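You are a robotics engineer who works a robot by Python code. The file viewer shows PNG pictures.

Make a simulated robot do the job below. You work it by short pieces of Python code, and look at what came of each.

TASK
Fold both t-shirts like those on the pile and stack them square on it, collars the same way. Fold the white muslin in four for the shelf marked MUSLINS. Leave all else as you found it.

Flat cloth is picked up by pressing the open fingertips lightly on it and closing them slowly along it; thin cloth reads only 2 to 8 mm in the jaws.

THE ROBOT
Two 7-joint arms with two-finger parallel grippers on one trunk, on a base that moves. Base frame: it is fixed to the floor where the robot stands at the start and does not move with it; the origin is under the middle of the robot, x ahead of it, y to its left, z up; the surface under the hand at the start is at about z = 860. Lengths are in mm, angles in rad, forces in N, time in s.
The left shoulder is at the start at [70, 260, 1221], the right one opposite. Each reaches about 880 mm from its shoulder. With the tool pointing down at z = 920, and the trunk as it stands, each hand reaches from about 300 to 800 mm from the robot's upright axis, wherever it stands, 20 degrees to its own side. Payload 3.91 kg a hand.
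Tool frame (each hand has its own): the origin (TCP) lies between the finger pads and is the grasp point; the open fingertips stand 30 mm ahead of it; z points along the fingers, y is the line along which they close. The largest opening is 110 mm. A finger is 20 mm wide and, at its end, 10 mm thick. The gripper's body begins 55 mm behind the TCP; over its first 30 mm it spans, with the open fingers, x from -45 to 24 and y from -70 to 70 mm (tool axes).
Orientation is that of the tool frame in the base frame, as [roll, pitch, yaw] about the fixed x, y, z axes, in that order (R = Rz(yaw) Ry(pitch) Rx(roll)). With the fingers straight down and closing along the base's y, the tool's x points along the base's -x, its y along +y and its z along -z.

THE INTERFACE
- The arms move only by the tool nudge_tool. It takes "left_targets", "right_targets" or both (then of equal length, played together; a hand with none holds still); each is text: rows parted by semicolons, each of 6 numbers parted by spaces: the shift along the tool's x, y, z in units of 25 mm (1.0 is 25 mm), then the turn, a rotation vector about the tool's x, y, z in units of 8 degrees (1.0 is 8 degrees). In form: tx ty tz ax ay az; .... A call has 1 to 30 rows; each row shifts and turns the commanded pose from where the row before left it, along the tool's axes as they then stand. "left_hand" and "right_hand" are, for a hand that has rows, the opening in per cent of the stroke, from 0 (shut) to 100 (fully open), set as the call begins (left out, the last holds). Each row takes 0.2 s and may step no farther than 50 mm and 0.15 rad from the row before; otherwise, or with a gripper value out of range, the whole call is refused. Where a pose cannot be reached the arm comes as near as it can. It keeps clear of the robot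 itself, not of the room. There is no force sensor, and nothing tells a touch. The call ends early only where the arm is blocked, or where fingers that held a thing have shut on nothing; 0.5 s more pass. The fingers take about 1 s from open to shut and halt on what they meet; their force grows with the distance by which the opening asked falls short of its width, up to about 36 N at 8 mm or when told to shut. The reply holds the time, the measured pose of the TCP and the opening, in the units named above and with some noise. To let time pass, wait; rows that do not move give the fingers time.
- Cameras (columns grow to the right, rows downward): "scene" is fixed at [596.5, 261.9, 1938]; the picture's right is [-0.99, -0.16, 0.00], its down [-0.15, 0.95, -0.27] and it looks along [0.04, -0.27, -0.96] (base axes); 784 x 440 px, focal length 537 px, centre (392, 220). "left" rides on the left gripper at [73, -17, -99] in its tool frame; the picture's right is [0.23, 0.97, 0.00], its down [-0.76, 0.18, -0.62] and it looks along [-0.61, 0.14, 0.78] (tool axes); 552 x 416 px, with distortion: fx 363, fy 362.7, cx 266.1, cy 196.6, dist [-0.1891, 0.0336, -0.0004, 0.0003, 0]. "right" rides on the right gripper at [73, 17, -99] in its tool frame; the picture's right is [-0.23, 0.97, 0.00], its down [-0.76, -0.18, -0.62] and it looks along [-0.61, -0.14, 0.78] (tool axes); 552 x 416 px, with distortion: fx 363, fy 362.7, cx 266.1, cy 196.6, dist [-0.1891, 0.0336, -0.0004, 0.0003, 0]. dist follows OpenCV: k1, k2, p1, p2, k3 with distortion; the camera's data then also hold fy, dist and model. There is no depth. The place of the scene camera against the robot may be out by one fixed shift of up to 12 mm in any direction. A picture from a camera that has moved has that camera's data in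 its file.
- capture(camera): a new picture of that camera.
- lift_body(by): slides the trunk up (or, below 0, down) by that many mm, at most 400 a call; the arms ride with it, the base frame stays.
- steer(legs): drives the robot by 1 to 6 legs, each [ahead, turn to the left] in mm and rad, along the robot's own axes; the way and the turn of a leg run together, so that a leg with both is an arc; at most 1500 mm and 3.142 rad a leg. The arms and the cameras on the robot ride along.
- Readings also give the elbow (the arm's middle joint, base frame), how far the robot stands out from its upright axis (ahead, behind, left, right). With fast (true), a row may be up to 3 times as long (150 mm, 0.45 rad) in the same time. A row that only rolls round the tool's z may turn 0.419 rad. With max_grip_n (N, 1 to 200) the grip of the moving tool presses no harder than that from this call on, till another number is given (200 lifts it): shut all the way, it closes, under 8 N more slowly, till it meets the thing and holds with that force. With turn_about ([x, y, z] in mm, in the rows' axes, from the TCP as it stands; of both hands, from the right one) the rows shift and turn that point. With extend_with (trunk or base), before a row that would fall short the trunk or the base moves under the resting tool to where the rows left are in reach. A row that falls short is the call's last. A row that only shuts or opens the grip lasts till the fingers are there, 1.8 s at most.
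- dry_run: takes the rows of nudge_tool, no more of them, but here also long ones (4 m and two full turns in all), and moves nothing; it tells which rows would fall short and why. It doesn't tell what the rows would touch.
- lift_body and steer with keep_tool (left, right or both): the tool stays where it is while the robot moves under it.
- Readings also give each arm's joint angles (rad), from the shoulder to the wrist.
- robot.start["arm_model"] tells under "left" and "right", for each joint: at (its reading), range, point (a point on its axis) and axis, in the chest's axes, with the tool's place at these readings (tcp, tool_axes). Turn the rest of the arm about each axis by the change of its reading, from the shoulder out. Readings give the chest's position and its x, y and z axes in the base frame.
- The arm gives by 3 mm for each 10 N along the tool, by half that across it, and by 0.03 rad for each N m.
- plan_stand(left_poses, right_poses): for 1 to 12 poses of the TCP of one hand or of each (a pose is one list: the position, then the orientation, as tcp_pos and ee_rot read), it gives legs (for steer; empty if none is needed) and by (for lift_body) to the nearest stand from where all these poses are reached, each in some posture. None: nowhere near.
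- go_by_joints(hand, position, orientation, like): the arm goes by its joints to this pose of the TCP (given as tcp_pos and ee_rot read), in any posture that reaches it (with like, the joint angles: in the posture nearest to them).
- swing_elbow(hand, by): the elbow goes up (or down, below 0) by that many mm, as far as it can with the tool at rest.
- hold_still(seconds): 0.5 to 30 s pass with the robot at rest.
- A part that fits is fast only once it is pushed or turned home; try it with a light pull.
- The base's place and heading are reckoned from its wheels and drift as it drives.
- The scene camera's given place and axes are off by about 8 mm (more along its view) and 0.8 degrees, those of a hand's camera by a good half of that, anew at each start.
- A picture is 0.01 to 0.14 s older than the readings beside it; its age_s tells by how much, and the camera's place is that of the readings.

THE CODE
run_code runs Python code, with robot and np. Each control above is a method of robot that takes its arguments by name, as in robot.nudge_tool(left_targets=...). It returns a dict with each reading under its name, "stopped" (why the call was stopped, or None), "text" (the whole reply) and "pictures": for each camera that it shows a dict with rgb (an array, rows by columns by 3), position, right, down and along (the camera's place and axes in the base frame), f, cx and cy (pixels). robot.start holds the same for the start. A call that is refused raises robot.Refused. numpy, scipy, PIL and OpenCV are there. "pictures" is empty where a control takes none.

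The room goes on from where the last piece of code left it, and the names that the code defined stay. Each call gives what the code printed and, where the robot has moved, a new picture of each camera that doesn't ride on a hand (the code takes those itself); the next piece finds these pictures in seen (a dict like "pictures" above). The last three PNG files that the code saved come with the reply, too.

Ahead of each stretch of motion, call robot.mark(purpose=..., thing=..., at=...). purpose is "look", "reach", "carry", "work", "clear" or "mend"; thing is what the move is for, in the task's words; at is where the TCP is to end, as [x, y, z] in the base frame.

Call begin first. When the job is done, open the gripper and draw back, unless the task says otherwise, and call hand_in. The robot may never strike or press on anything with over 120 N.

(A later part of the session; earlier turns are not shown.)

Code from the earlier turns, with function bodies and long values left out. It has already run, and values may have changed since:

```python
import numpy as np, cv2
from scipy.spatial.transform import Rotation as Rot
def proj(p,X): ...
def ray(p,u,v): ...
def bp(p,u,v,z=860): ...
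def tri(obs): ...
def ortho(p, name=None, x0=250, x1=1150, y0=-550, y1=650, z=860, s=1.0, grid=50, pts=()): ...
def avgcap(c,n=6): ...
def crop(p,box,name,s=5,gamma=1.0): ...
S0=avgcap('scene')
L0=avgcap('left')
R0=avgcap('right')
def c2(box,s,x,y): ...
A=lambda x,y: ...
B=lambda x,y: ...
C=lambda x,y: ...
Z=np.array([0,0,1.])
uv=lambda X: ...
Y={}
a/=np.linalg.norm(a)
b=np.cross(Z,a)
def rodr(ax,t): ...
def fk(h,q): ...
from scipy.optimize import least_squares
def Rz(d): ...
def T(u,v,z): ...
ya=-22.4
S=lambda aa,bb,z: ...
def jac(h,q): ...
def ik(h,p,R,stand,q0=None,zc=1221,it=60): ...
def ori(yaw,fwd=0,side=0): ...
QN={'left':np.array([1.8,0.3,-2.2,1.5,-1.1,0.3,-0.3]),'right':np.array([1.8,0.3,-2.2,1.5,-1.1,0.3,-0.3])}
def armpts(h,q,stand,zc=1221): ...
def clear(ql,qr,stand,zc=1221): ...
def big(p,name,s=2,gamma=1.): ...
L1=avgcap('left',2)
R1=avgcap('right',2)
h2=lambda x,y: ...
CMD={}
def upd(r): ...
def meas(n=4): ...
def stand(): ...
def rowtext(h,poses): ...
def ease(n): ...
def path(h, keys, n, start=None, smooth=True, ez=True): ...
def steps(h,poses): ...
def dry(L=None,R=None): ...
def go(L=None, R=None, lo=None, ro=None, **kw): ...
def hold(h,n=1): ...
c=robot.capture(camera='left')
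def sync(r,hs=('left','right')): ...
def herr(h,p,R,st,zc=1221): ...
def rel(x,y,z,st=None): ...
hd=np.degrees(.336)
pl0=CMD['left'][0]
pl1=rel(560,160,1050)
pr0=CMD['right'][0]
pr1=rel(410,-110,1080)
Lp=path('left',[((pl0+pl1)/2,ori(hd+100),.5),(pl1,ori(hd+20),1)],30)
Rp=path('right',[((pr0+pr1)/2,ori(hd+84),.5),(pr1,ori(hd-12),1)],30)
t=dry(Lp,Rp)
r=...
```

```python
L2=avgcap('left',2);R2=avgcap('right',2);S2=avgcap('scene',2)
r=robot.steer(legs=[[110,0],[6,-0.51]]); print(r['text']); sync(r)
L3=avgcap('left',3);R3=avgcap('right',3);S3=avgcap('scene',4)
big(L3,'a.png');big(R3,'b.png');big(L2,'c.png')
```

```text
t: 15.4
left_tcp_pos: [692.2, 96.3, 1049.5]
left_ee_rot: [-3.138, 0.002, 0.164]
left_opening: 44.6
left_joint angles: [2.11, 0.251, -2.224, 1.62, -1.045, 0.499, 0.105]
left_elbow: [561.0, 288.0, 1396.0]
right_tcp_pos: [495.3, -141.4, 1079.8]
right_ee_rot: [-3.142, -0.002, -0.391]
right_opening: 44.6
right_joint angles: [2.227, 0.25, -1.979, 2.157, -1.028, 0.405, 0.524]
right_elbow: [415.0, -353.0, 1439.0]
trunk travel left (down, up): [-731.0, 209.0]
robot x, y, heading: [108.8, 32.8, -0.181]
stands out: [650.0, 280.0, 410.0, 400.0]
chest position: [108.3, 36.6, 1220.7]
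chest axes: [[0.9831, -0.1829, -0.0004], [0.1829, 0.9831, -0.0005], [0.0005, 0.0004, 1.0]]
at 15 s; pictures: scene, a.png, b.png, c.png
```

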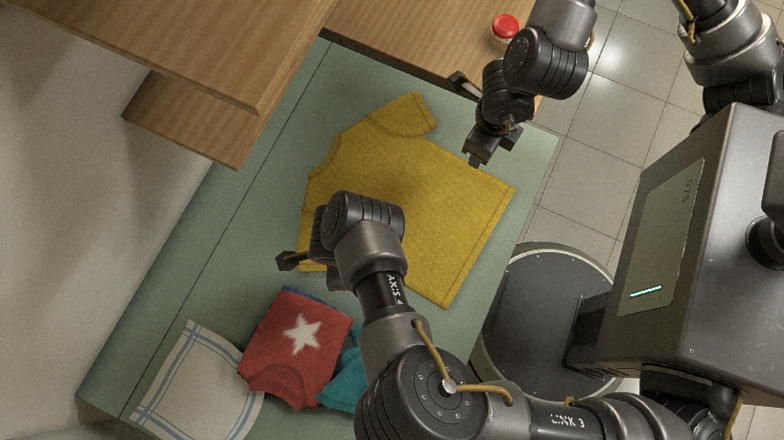

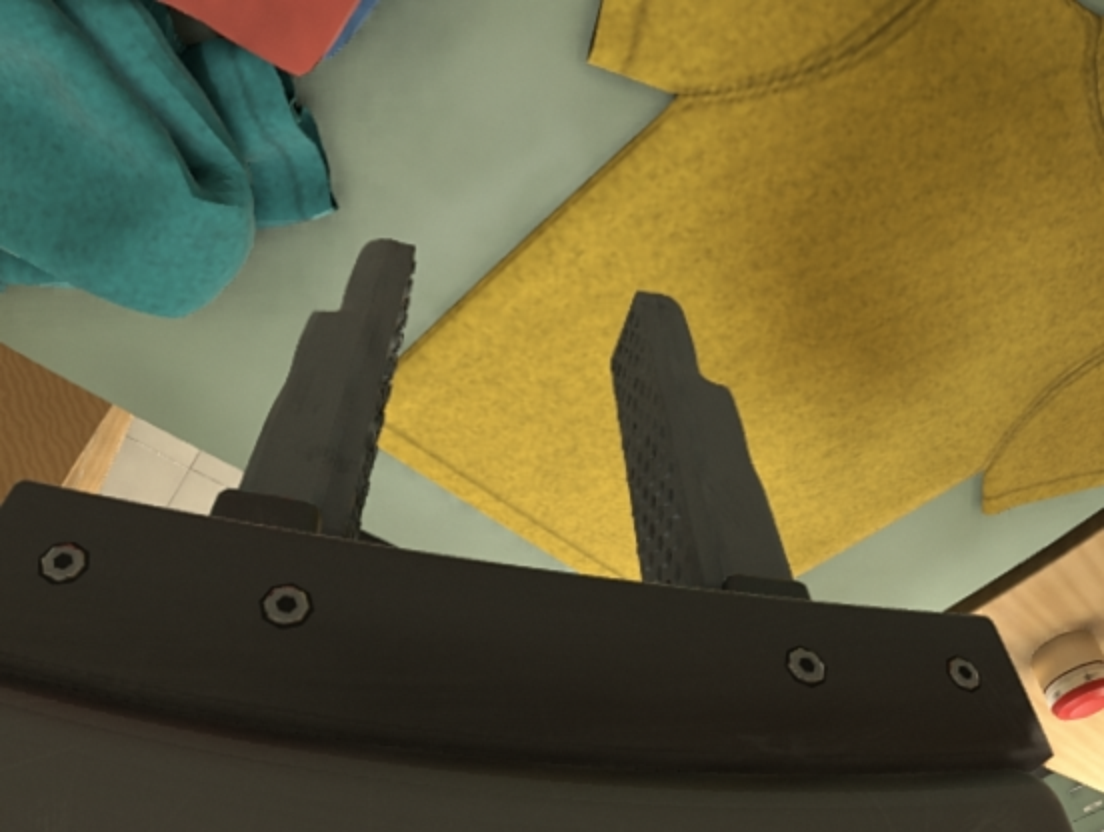

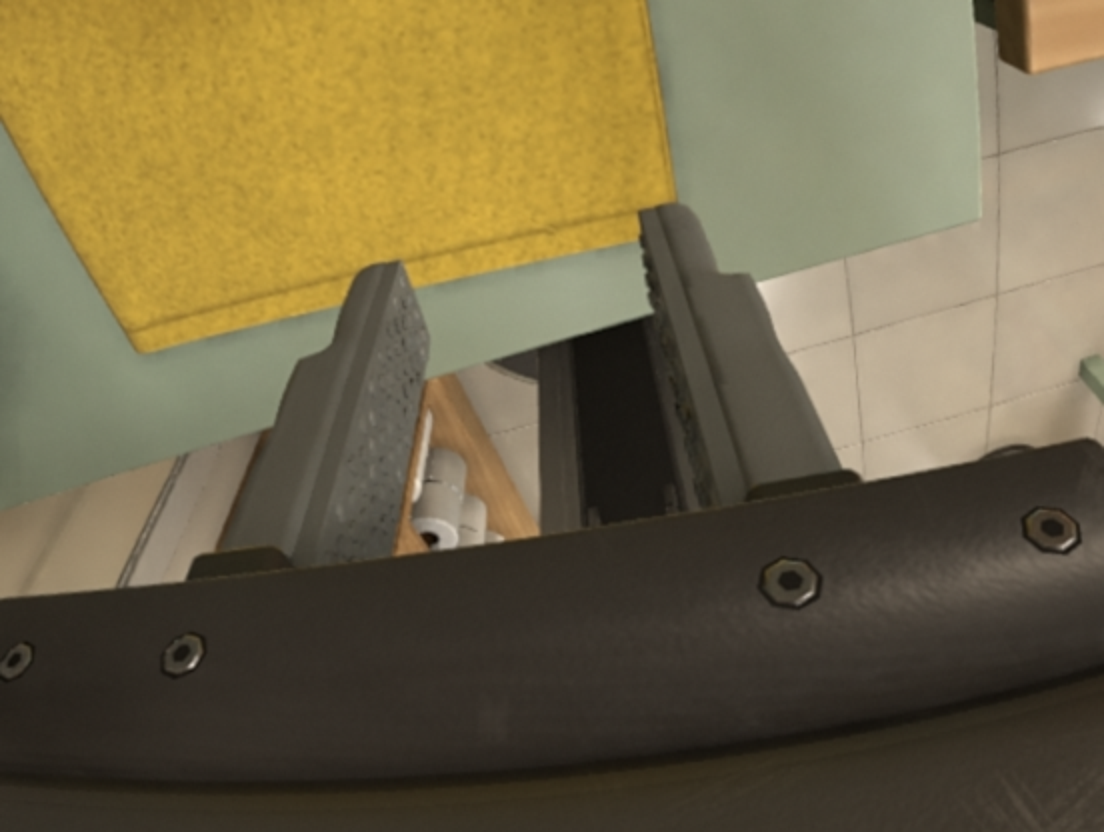

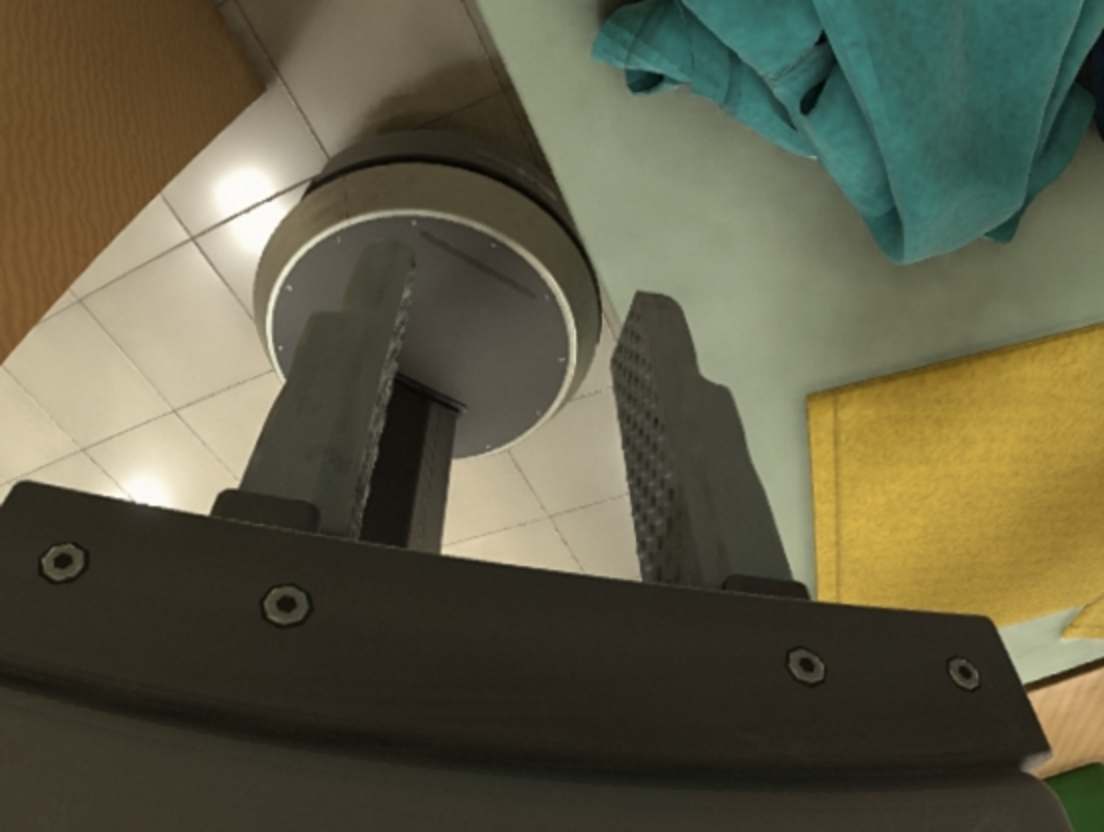

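```python
X=bp(L2,*h2(268,88),0); print('unit floor corner',X.round(),uv(X))
for z in (0,400,800,1000): print(z,uv(bp(L2,*h2(0,365),z)),uv(bp(L2,*h2(215,0),z)))
for n,p,q in [('slLl',L3,(588,63)),('pitL',L3,(676,94)),('slRl',L3,(984,515)),('pitR',L3,(982,474)),('hemL',R3,(141,354))]:
    X=bp(p,*h2(*q),862); print(n,X.round(1),Y[n].round(1),(X-Y[n]).round(1))
print('table corner',bp(R3,*h2(981,218),860),bp(S3,558.5,136,860))
ortho(L3,'a.png',x0=350,x1=900,y0=-400,y1=300,s=1.3,z=862,pts=list(Y.values()));
ortho(R3,'b.png',x0=250,x1=700,y0=-400,y1=300,s=1.3,z=862,pts=list(Y.values()));
```

```text
unit floor corner [  7. 429.   0.] [-108.  416.]
0 [-1017.   202.] [-111.  573.]
400 [-524.  315.] [ 67. 557.]
800 [-31. 428.] [244. 540.]
1000 [215. 484.] [332. 532.]
slLl [708.   80.8 862. ] [719.8  85.2 863. ] [-11.9  -4.4  -1. ]
pitL [710.8  44.2 862. ] [723.8  47.1 863. ] [-12.9  -2.8  -1. ]
slRl [ 570.1 -267.   862. ] [ 580.9 -261.9  863. ] [-10.8  -5.1  -1. ]
pitR [ 597.8 -235.7  862. ] [ 602.7 -229.5  863. ] [-4.9 -6.1 -1. ]
hemL [504.4 124.6 862. ] [509.9 128.6 863. ] [-5.5 -4.  -1. ]
table corner [ 311.08 -289.87  860.  ] [ 316.68 -281.16  860.  ]
at 15 s; pictures: a.png, b.png
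```

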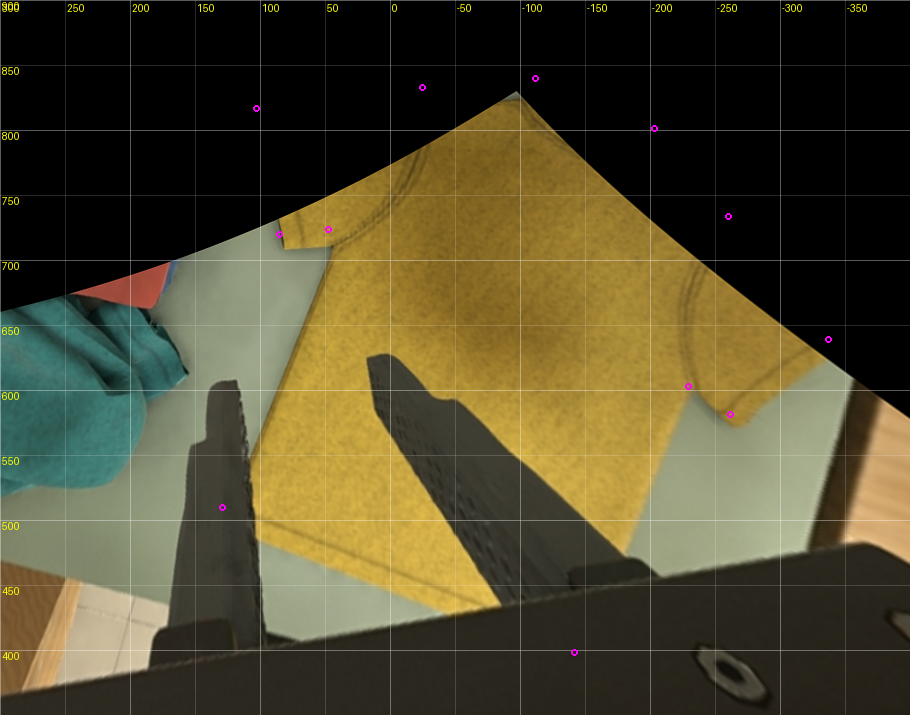

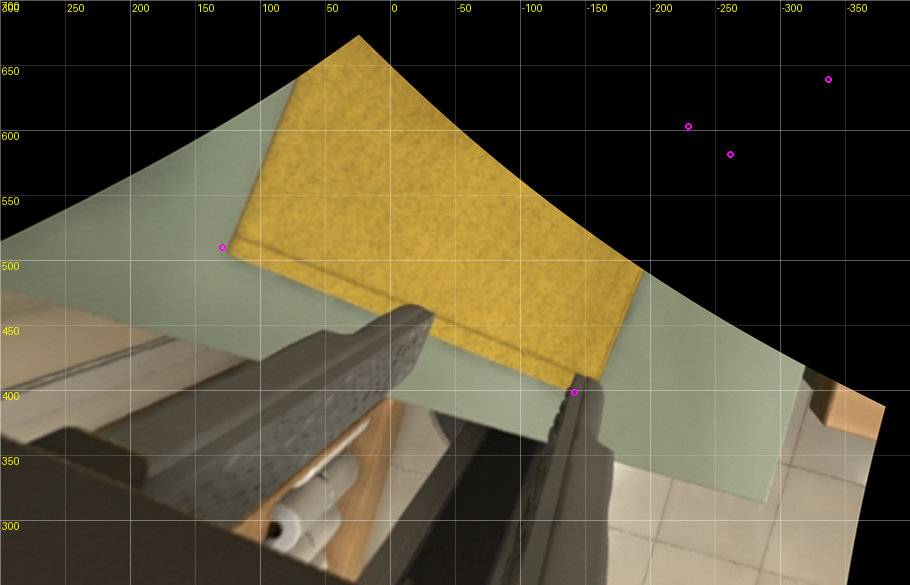

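```python
OFF=np.array([-8.,-4,0]); Yc={k:v+OFF for k,v in Y.items()}
o=(Yc['hemL']+Yc['hemR'])/2
def hv(d): return np.array([np.cos(np.radians(d)),np.sin(np.radians(d)),0])
def atz(p,z): return np.array([p[0],p[1],z],float)
cuff=Yc['slLt']*.58+Yc['slLl']*.42; cy=10.5
gL=cuff-hv(cy+90)*18; gR=S(14,146-16,0)
print(gL,gR)
Lp=path('left',[(atz(gL,925),ori(cy,0,-3))],16)
Rp=path('right',[(atz((gR+CMD['right'][0])/2,1030),ori(ya)),(atz(gR,925),ori(ya))],16)
t=dry(Lp,Rp)
if 'every row is in reach' in t:
    robot.mark(purpose='reach',thing='yellow t-shirt, left sleeve and hem corner',at=list(atz(gL,891)))
    r=go(Lp,Rp,lo=42,ro=38)
    L4=avgcap('left',3);R4=avgcap('right',3);S4=avgcap('scene',3)
    big(L4,'a.png');big(R4,'b.png')
```

```text
[771.06  73.72 863.  ] [508.46 104.21   0.  ]
L steps [11.84  0.01]
R steps [22.83  0.  ]
every row is in reach
left at [771.2, 73.7, 924.6] err [ 0.1 -0.  -0.4] [ 3.  3. -1.] open 41.6 q [1.765, 0.145, -2.229, 1.136, -1.007, 0.438, -0.143] elb [513. 390.] 1275.0
right at [508.4, 104.3, 924.8] err [-0.1  0.1 -0.2] [-1.  1.  2.] open 37.6 q [1.758, -0.412, -1.901, 1.522, -1.175, 0.19, 0.579] elb [501.  16.] 1273.0
at 19 s; pictures: scene, a.png, b.png
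```

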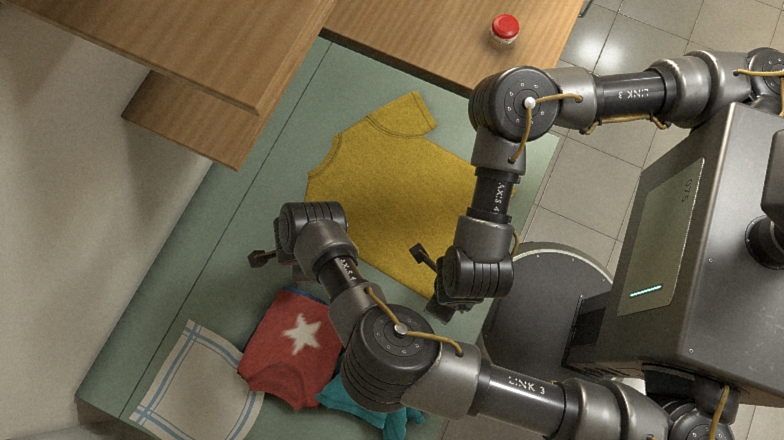

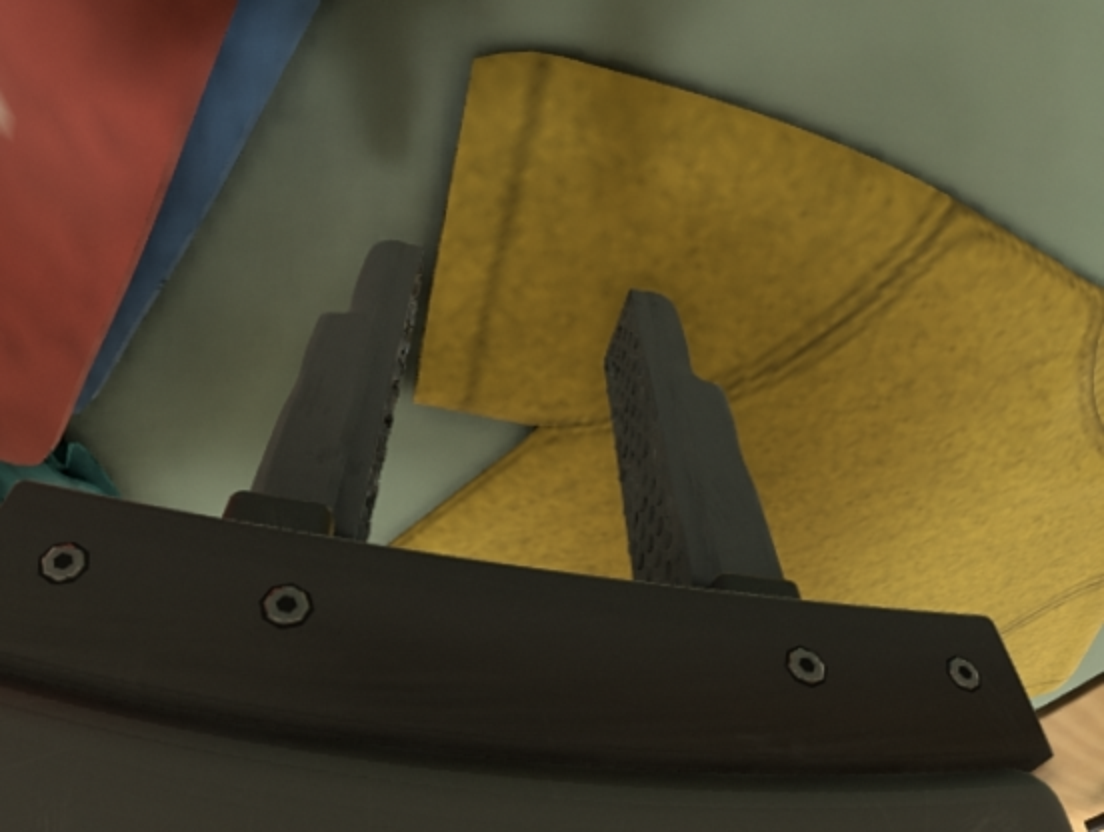

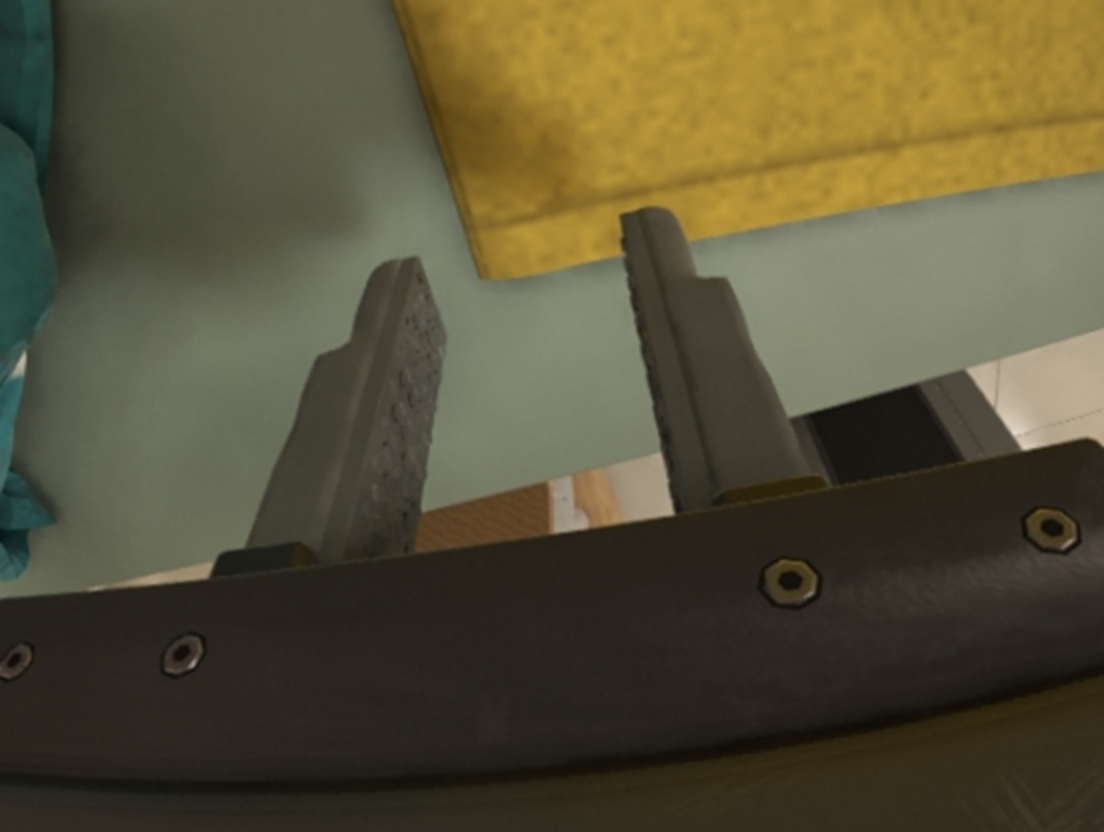

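```python
print('slLl',tri([(L3,*h2(588,63)),(L4,*h2(415,404))]))
print('pitL',tri([(L3,*h2(676,94)),(L4,*h2(538,426))]))
print('hemL',tri([(R3,*h2(141,354)),(R4,*h2(481,280))]))
print('slLt',bp(L4,*h2(473,58),864))
def tips(h,op):
    p,R=CMD[h]; return np.array([p+R@[x,y*op/2,30] for y in(-1,1) for x in(10,-10)])
print(proj(L4,tips('left',41.6))*2); print(proj(R4,tips('right',37.6))*2)
print(tips('left',41.6),tips('right',37.6))
crop(L4,(160,100,360,220),'a.png',s=6,gamma=.6);crop(R4,(160,80,360,200),'b.png',s=6,gamma=.6)
```

```text
slLl (array([708.3,  80.4, 864. ]), array([0.7, 0.7]))
pitL (array([710.7,  43.2, 860.9]), array([0.7, 0.7]))
hemL (array([504.2, 123.4, 863.6]), array([0.4, 0.4]))
slLt [802.77  98.12 864.  ]
[[439.67 226.09]
 [424.99 311.67]
 [645.76 269.21]
 [616.74 348.72]]
[[430.05 267.75]
 [458.44 347.4 ]
 [615.9  228.62]
 [631.45 313.82]]
[[777.4   94.42 893.95]
 [757.73  90.77 893.95]
 [784.97  53.57 896.13]
 [765.3   49.93 896.13]] [[524.87 117.78 895.  ]
 [506.38 125.4  895.  ]
 [510.55  83.02 895.  ]
 [492.05  90.64 895.  ]]
at 19 s; pictures: a.png, b.png
```

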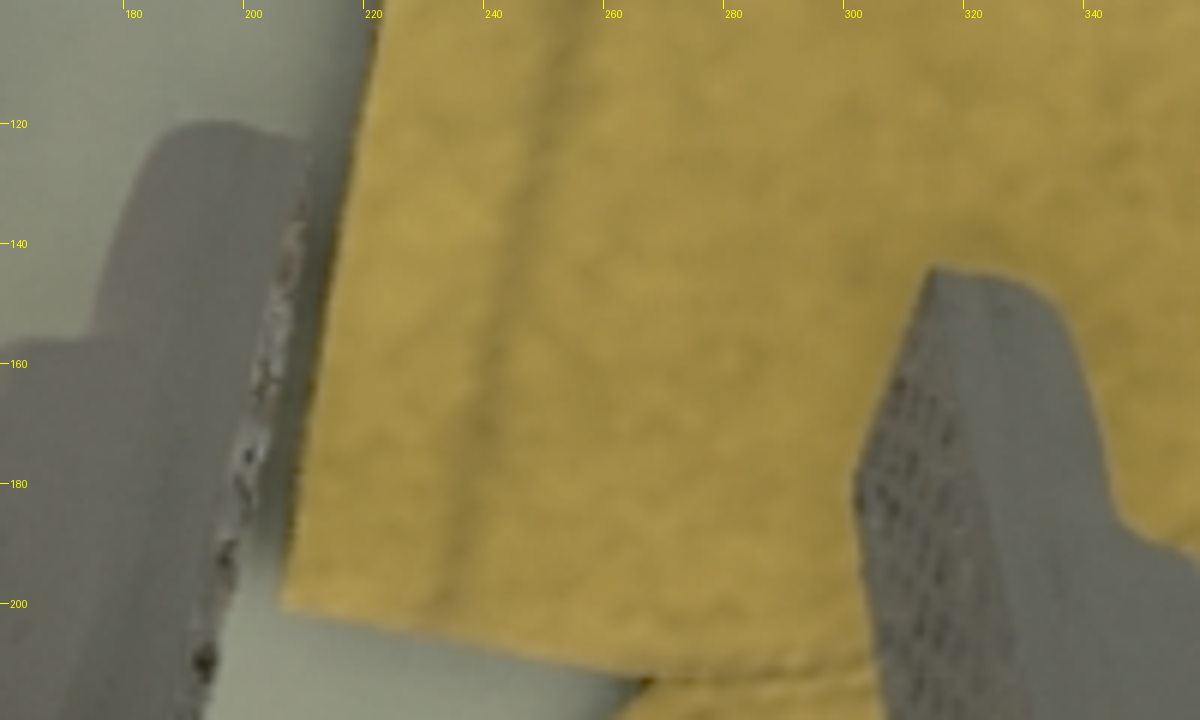

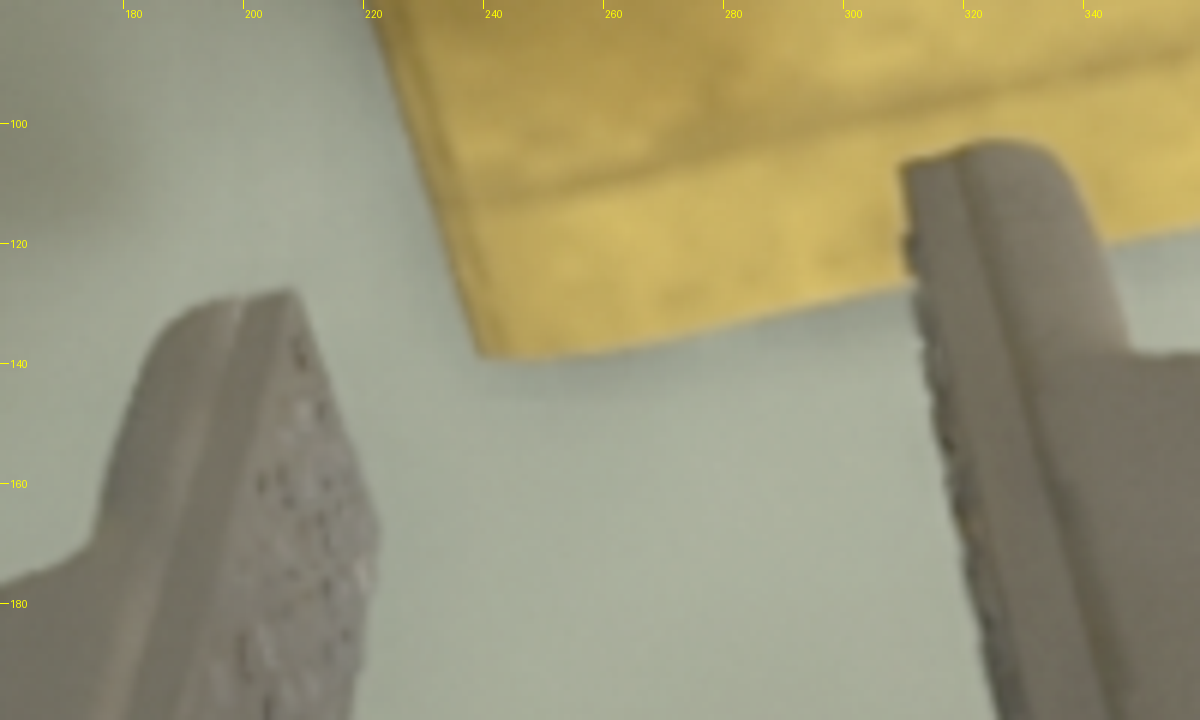

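```python
def camtool(h,p,pose):
    P,R=pose; q={k:v for k,v in p.items() if k!='rgb'}
    q['position']=R.T@(p['position']-P)
    for k in('right','down','along'): q[k]=R.T@p[k]
    return q
CT={'left':camtool('left',L4,(np.array(r['left_tcp_pos']),Rot.from_euler('xyz',r['left_ee_rot']).as_matrix())),'right':camtool('right',R4,(np.array(r['right_tcp_pos']),Rot.from_euler('xyz',r['right_ee_rot']).as_matrix()))}
obs={'left':[(110,10,-1,h2(254,216)),(110,10,1,h2(779,321)),(110,-10,1,h2(745,387)),(44.6,10,-1,h2(414,246)),(44.6,10,1,h2(637,292)),(44.6,-10,1,h2(612,360)),(41.6,10,-1,(211,123)),(41.6,10,1,(314.7,143.5)),(41.6,-10,1,(301.5,180))],
'right':[(110,10,-1,h2(250,295)),(110,-10,-1,h2(288,370)),(110,10,1,h2(811,181)),(44.6,10,-1,h2(399,262)),(44.6,-10,-1,h2(429,345)),(44.6,10,1,h2(639,212)),(37.6,10,-1,(208,127.5)),(37.6,-10,-1,(222.5,167)),(37.6,10,1,(309,106.5))]}
DC={}
for h in obs:
    def f(x):
        c=dict(CT[h]); c['position']=c['position']+x[:3]
        return np.r_[np.concatenate([proj(c,[xx,yy*(op+x[3])/2,30])-np.array(q) for op,xx,yy,q in obs[h]]),x[:3]*.1]
    s=least_squares(f,np.zeros(4)); print(h,CT[h]['position'],s.x,s.fun.round(1))
    DC[h]=np.array([s.x[:3]@CT[h][k] for k in('right','down','along')])
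def fix(p,h):
    if p.get('fixed'): return p
    p['position']=p['position']+DC[h][0]*p['right']+DC[h][1]*p['down']+DC[h][2]*p['along']; p['fixed']=True; return p
for p in(L0,L1,L2,L3,L4): fix(p,'left')
for p in(R0,R1,R2,R3,R4): fix(p,'right')
def cap(c,n=3):
    p=avgcap(c,n)
    if c!='scene': fix(p,c)
    return p
print('slLl',tri([(L3,*h2(588,63)),(L4,*h2(415,404))]))
print('pitL',tri([(L3,*h2(676,94)),(L4,*h2(538,426))]))
print('hemL',tri([(R3,*h2(141,354)),(R4,*h2(481,280))]))
print('slLt',bp(L4,*h2(473,58),866))
```

```text
left [ 73.08 -17.14 -98.4 ] [ 7.09  1.72 -3.88  2.75] [ 0.8 -0.7 -0.6 -0.4 -1.1  1.3  0.1 -1.1  0.5 -1.3 -0.6  2.  -0.5 -0.6  0.7  0.2  0.4  1.1  0.7  0.2 -0.4]
right [ 73.48  17.27 -98.47] [-4.41  0.17  2.72  2.57] [ 0.5  0.7  1.2  0.9 -0.6 -1.9 -0.4 -0.5  0.3 -1.  -0.5 -1.2 -0.7  0.9 -0.   2.6  0.5 -0.1 -0.4  0.   0.3]
slLl (array([715.7,  80.1, 868.1]), array([0.5, 0.5]))
pitL (array([718. ,  42.9, 864.9]), array([0.5, 0.5]))
hemL (array([500.1, 124.9, 860.9]), array([0.4, 0.4]))
slLt [809.58  97.77 866.  ]
at 19 s; pictures: none, as the robot has not moved
```

```python
Lp=path('left',[(atz(gL,890.5),CMD['left'][1])],6); Rp=path('right',[(atz(gR,890),CMD['right'][1])],6)
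r=go(Lp,Rp)
L5=cap('left');R5=cap('right')
print(L5['position']-L4['position'],R5['position']-R4['position'])
big(L5,'a.png',gamma=.7);big(R5,'b.png',gamma=.7)
```

```text
left at [771.1, 73.8, 891.9] err [0.  0.1 1.4] [ 4.  1. -1.] open 41.6 q [1.688, 0.143, -2.19, 1.082, -1.023, 0.384, -0.187] elb [516. 390.] 1245.0
right at [507.6, 103.7, 892.1] err [-0.9 -0.5  2.1] [-4. -0.  2.] open 37.6 q [1.646, -0.412, -1.895, 1.47, -1.229, 0.103, 0.524] elb [505.  17.] 1234.0
[ -0.01   0.1  -32.59] [ -0.9   -0.31 -32.41]
at 21 s; pictures: scene, a.png, b.png
```

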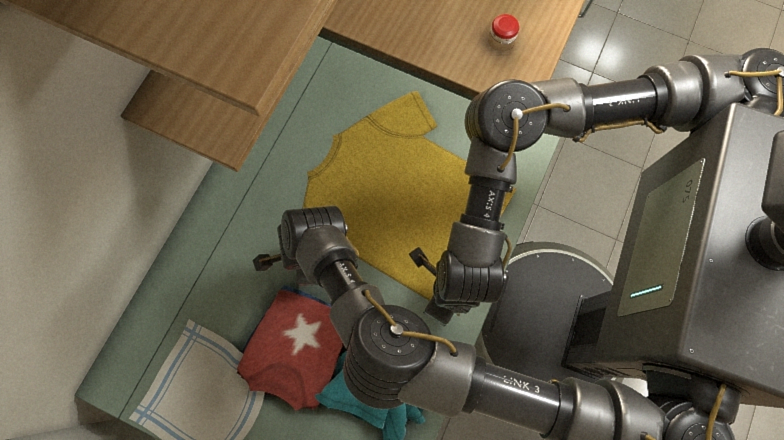

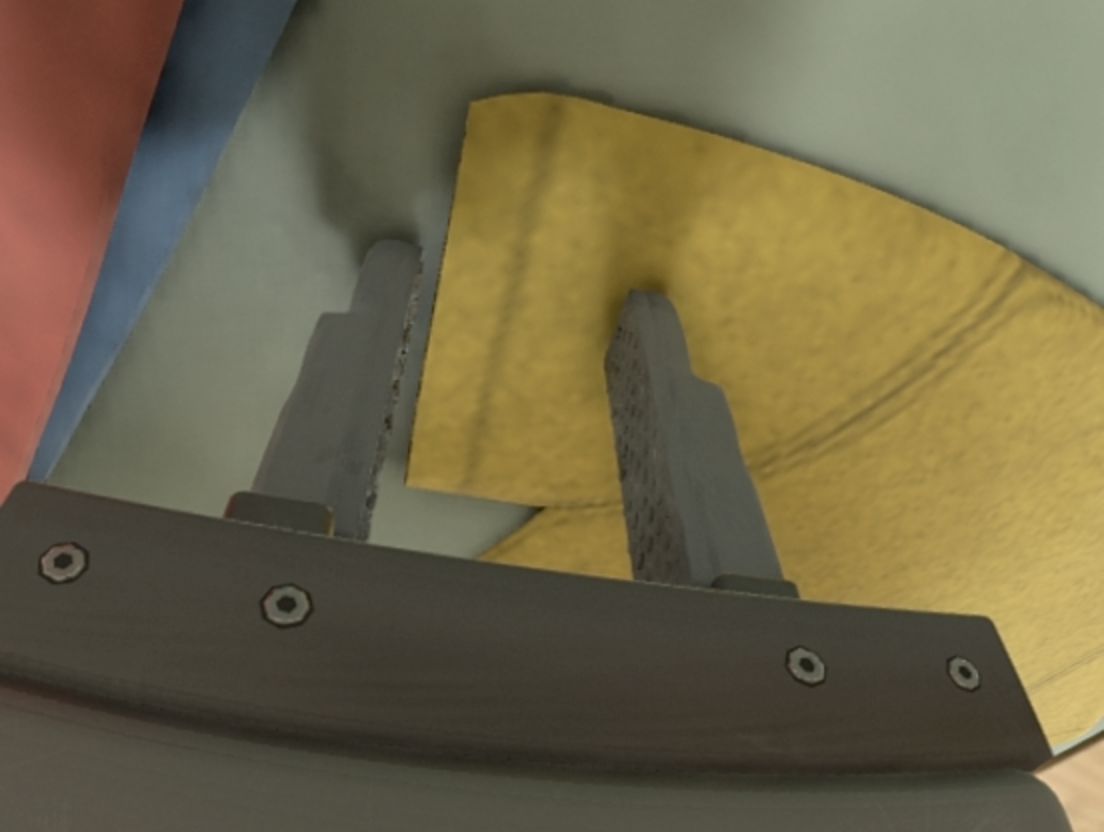

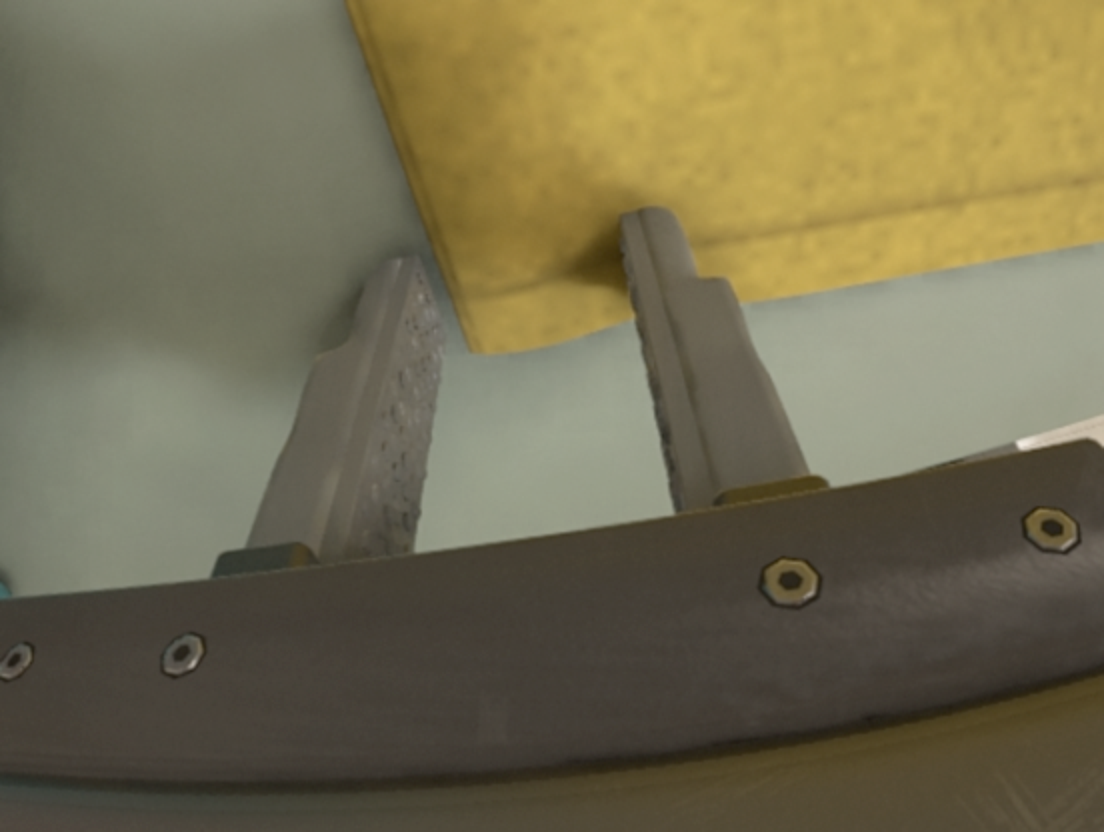

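```python
robot.mark(purpose='work',thing='yellow t-shirt, pinch left sleeve and hem corner',at=list(atz(gL,891)))
Lp=path('left',[(atz(gL-hv(cy+90)*8,891),CMD['left'][1])],6); Rp=path('right',[(atz(gR-b*8,890.8),CMD['right'][1])],6)
r=go(Lp,Rp,lo=0,ro=0,max_grip_n=7); print(r['text'][:60])
L5=cap('left');R5=cap('right')
big(L5,'a.png',gamma=.7);big(R5,'b.png',gamma=.7)
```

```text
left at [771.9, 66.7, 892.6] err [-0.6  0.9  1.6] [ 3.  3. -3.] open 4.6 q [1.684, 0.122, -2.19, 1.058, -1.028, 0.396, -0.19] elb [517. 382.] 1244.0
right at [504.7, 97.0, 892.5] err [-0.7  0.2  1.7] [4. 1. 3.] open 4.2 q [1.642, -0.387, -1.887, 1.51, -1.227, 0.089, 0.534] elb [510.   9.] 1234.0
t: 25.0
left_tcp_pos: [771.9, 66.7, 892.6]
left_ee_rot: [3.0
at 25 s; pictures: scene, a.png, b.png
```

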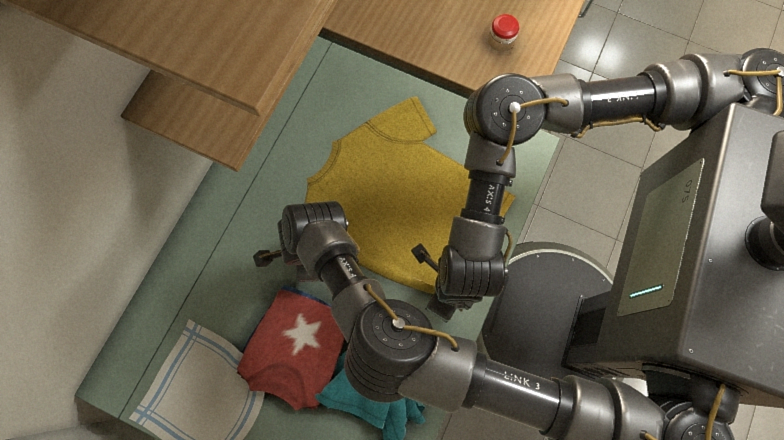

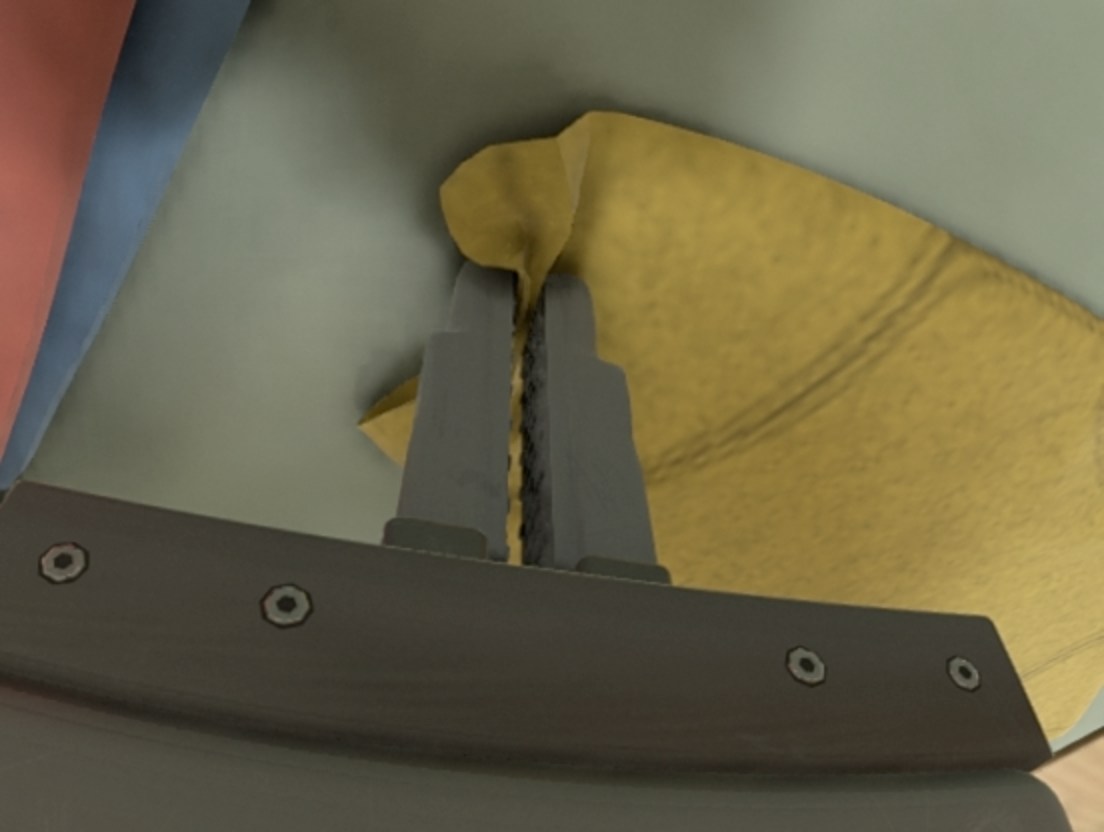

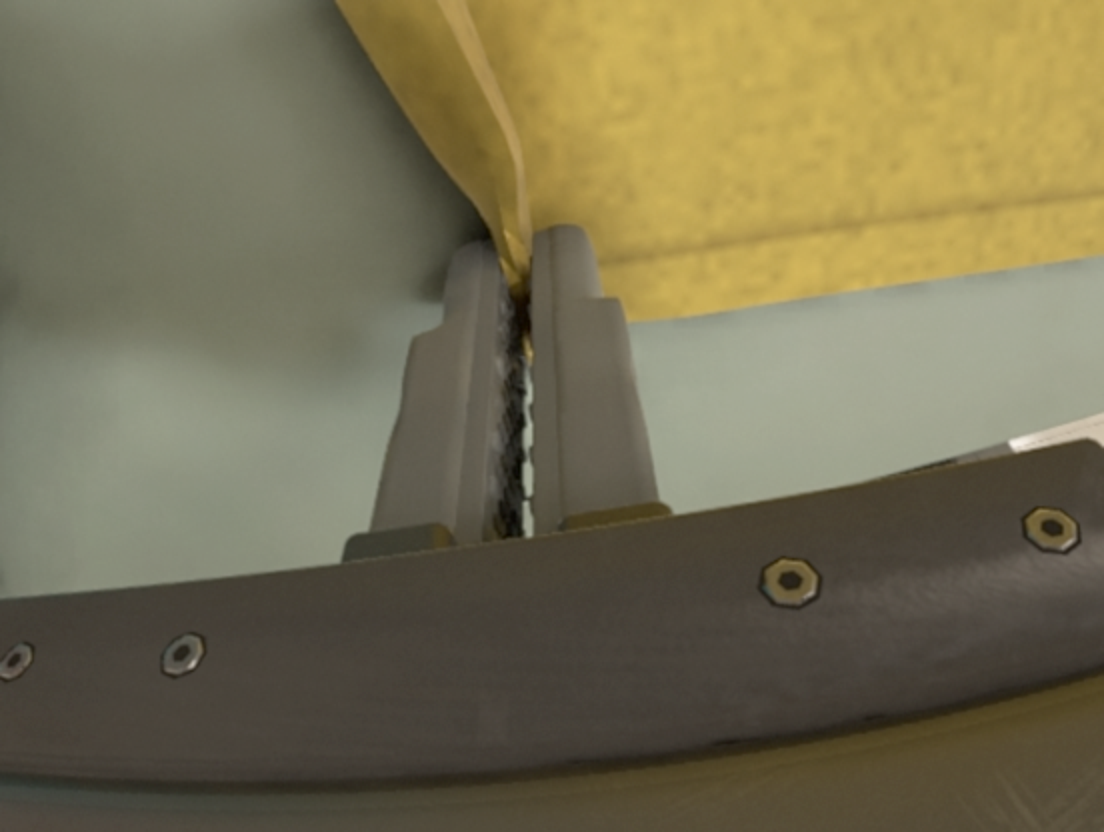

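```python
S5=cap('scene')
def track(p0,p1,X,z=863,w=14,sr=25):
    # shift of a table feature between two scene pictures
    kw=dict(x0=X[0]-60,x1=X[0]+60,y0=X[1]-60,y1=X[1]+60,z=z,s=2,grid=0)
    A_=ortho(p0,**kw);B_=ortho(p1,**kw); t=A_[120-2*w:120+2*w,120-2*w:120+2*w]
    m=cv2.matchTemplate(B_[120-2*(w+sr):120+2*(w+sr),120-2*(w+sr):120+2*(w+sr)],t,cv2.TM_CCOEFF_NORMED); _,v,_,l=cv2.minMaxLoc(m)
    return np.array([-(l[1]-2*sr)/2,-(l[0]-2*sr)/2,0]),round(v,2)
for k in('slRt','slRl','neckR','neckL'):
    d,v=track(S0,S5,Y[k]); print(k,d,v,d@a,d@b)
def tipof(pose): return pose[0]+30*pose[1][:,2]
def fromtip(t,R): return (np.asarray(t,float)-30*R[:,2],R)
def ab(p): return np.array([(p-o)@a,(p-o)@b,p[2]]).round(1)
print(ab(tipof(CMD['left'])),ab(tipof(CMD['right'])))
def foldarc(h,tip1,H,yaw0,yaw1,side0,side1,fwd0,fwd1,n):
    t0=tipof(CMD[h]); out=[]
    for s in ease(n):
        th=np.pi*s; w=(1-np.cos(th))/2
        t=t0+(tip1-t0)*w+Z*H*np.sin(th)
        out.append(fromtip(t,ori(yaw0+(yaw1-yaw0)*s,fwd0+(fwd1-fwd0)*s,side0+(side1-side0)*s)))
    return out
```

```text
slRt [-1. 14.  0.] 0.96 -6.25841864324959 12.563128435458502
slRl [-0.5 13.5  0. ] 0.97 -5.605634507945772 12.291332790357911
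neckR [-1.  14.5  0. ] 0.98 -6.448912888351204 13.025418325660707
neckL [-2.  14.5  0. ] 0.98 -7.373492668755613 12.64442983545748
[273.6 193.8 861. ] [ 14.  122.  860.8]
at 25 s; pictures: none, as the robot has not moved
```

```python
o=o+np.array([-1,14,0])
Lp=foldarc('left',S(279,-13,878),72,cy,ya-33,-3,22,0,10,18)
Rp=foldarc('right',S(20,58,877),20,ya,ya,0,38,0,0,18)
t=dry(Lp,Rp)
if 'every row is in reach' in t:
    robot.mark(purpose='work',thing='yellow t-shirt, fold left side',at=list(Lp[-1][0]))
    r=go(Lp,Rp,lo=0,ro=0,max_grip_n=25)
    L5=cap('left');R5=cap('right');S5=cap('scene')
    big(L5,'a.png',gamma=.7);big(R5,'b.png',gamma=.7);crop(S5,(260,60,560,330),'c.png',s=4,gamma=.8)
```

```text
L steps [22.41  0.09]
R steps [7.24 0.05]
every row is in reach
left at [685.6, -117.6, 904.7] err [-0.4 -0.2 -0.7] [ 2.  3. -2.] open 3.8 q [1.695, -0.332, -2.136, 1.126, -1.19, -0.04, -0.826] elb [502. 211.] 1247.0
right at [478.7, 31.6, 900.2] err [ 0.2 -0.7 -0.4] [ 0. -0. -0.] open 3.7 q [1.398, 0.213, -1.812, 2.155, -0.766, -0.585, 0.284] elb [ 559. -209.] 1148.0
at 29 s; pictures: scene, a.png, b.png, c.png
```

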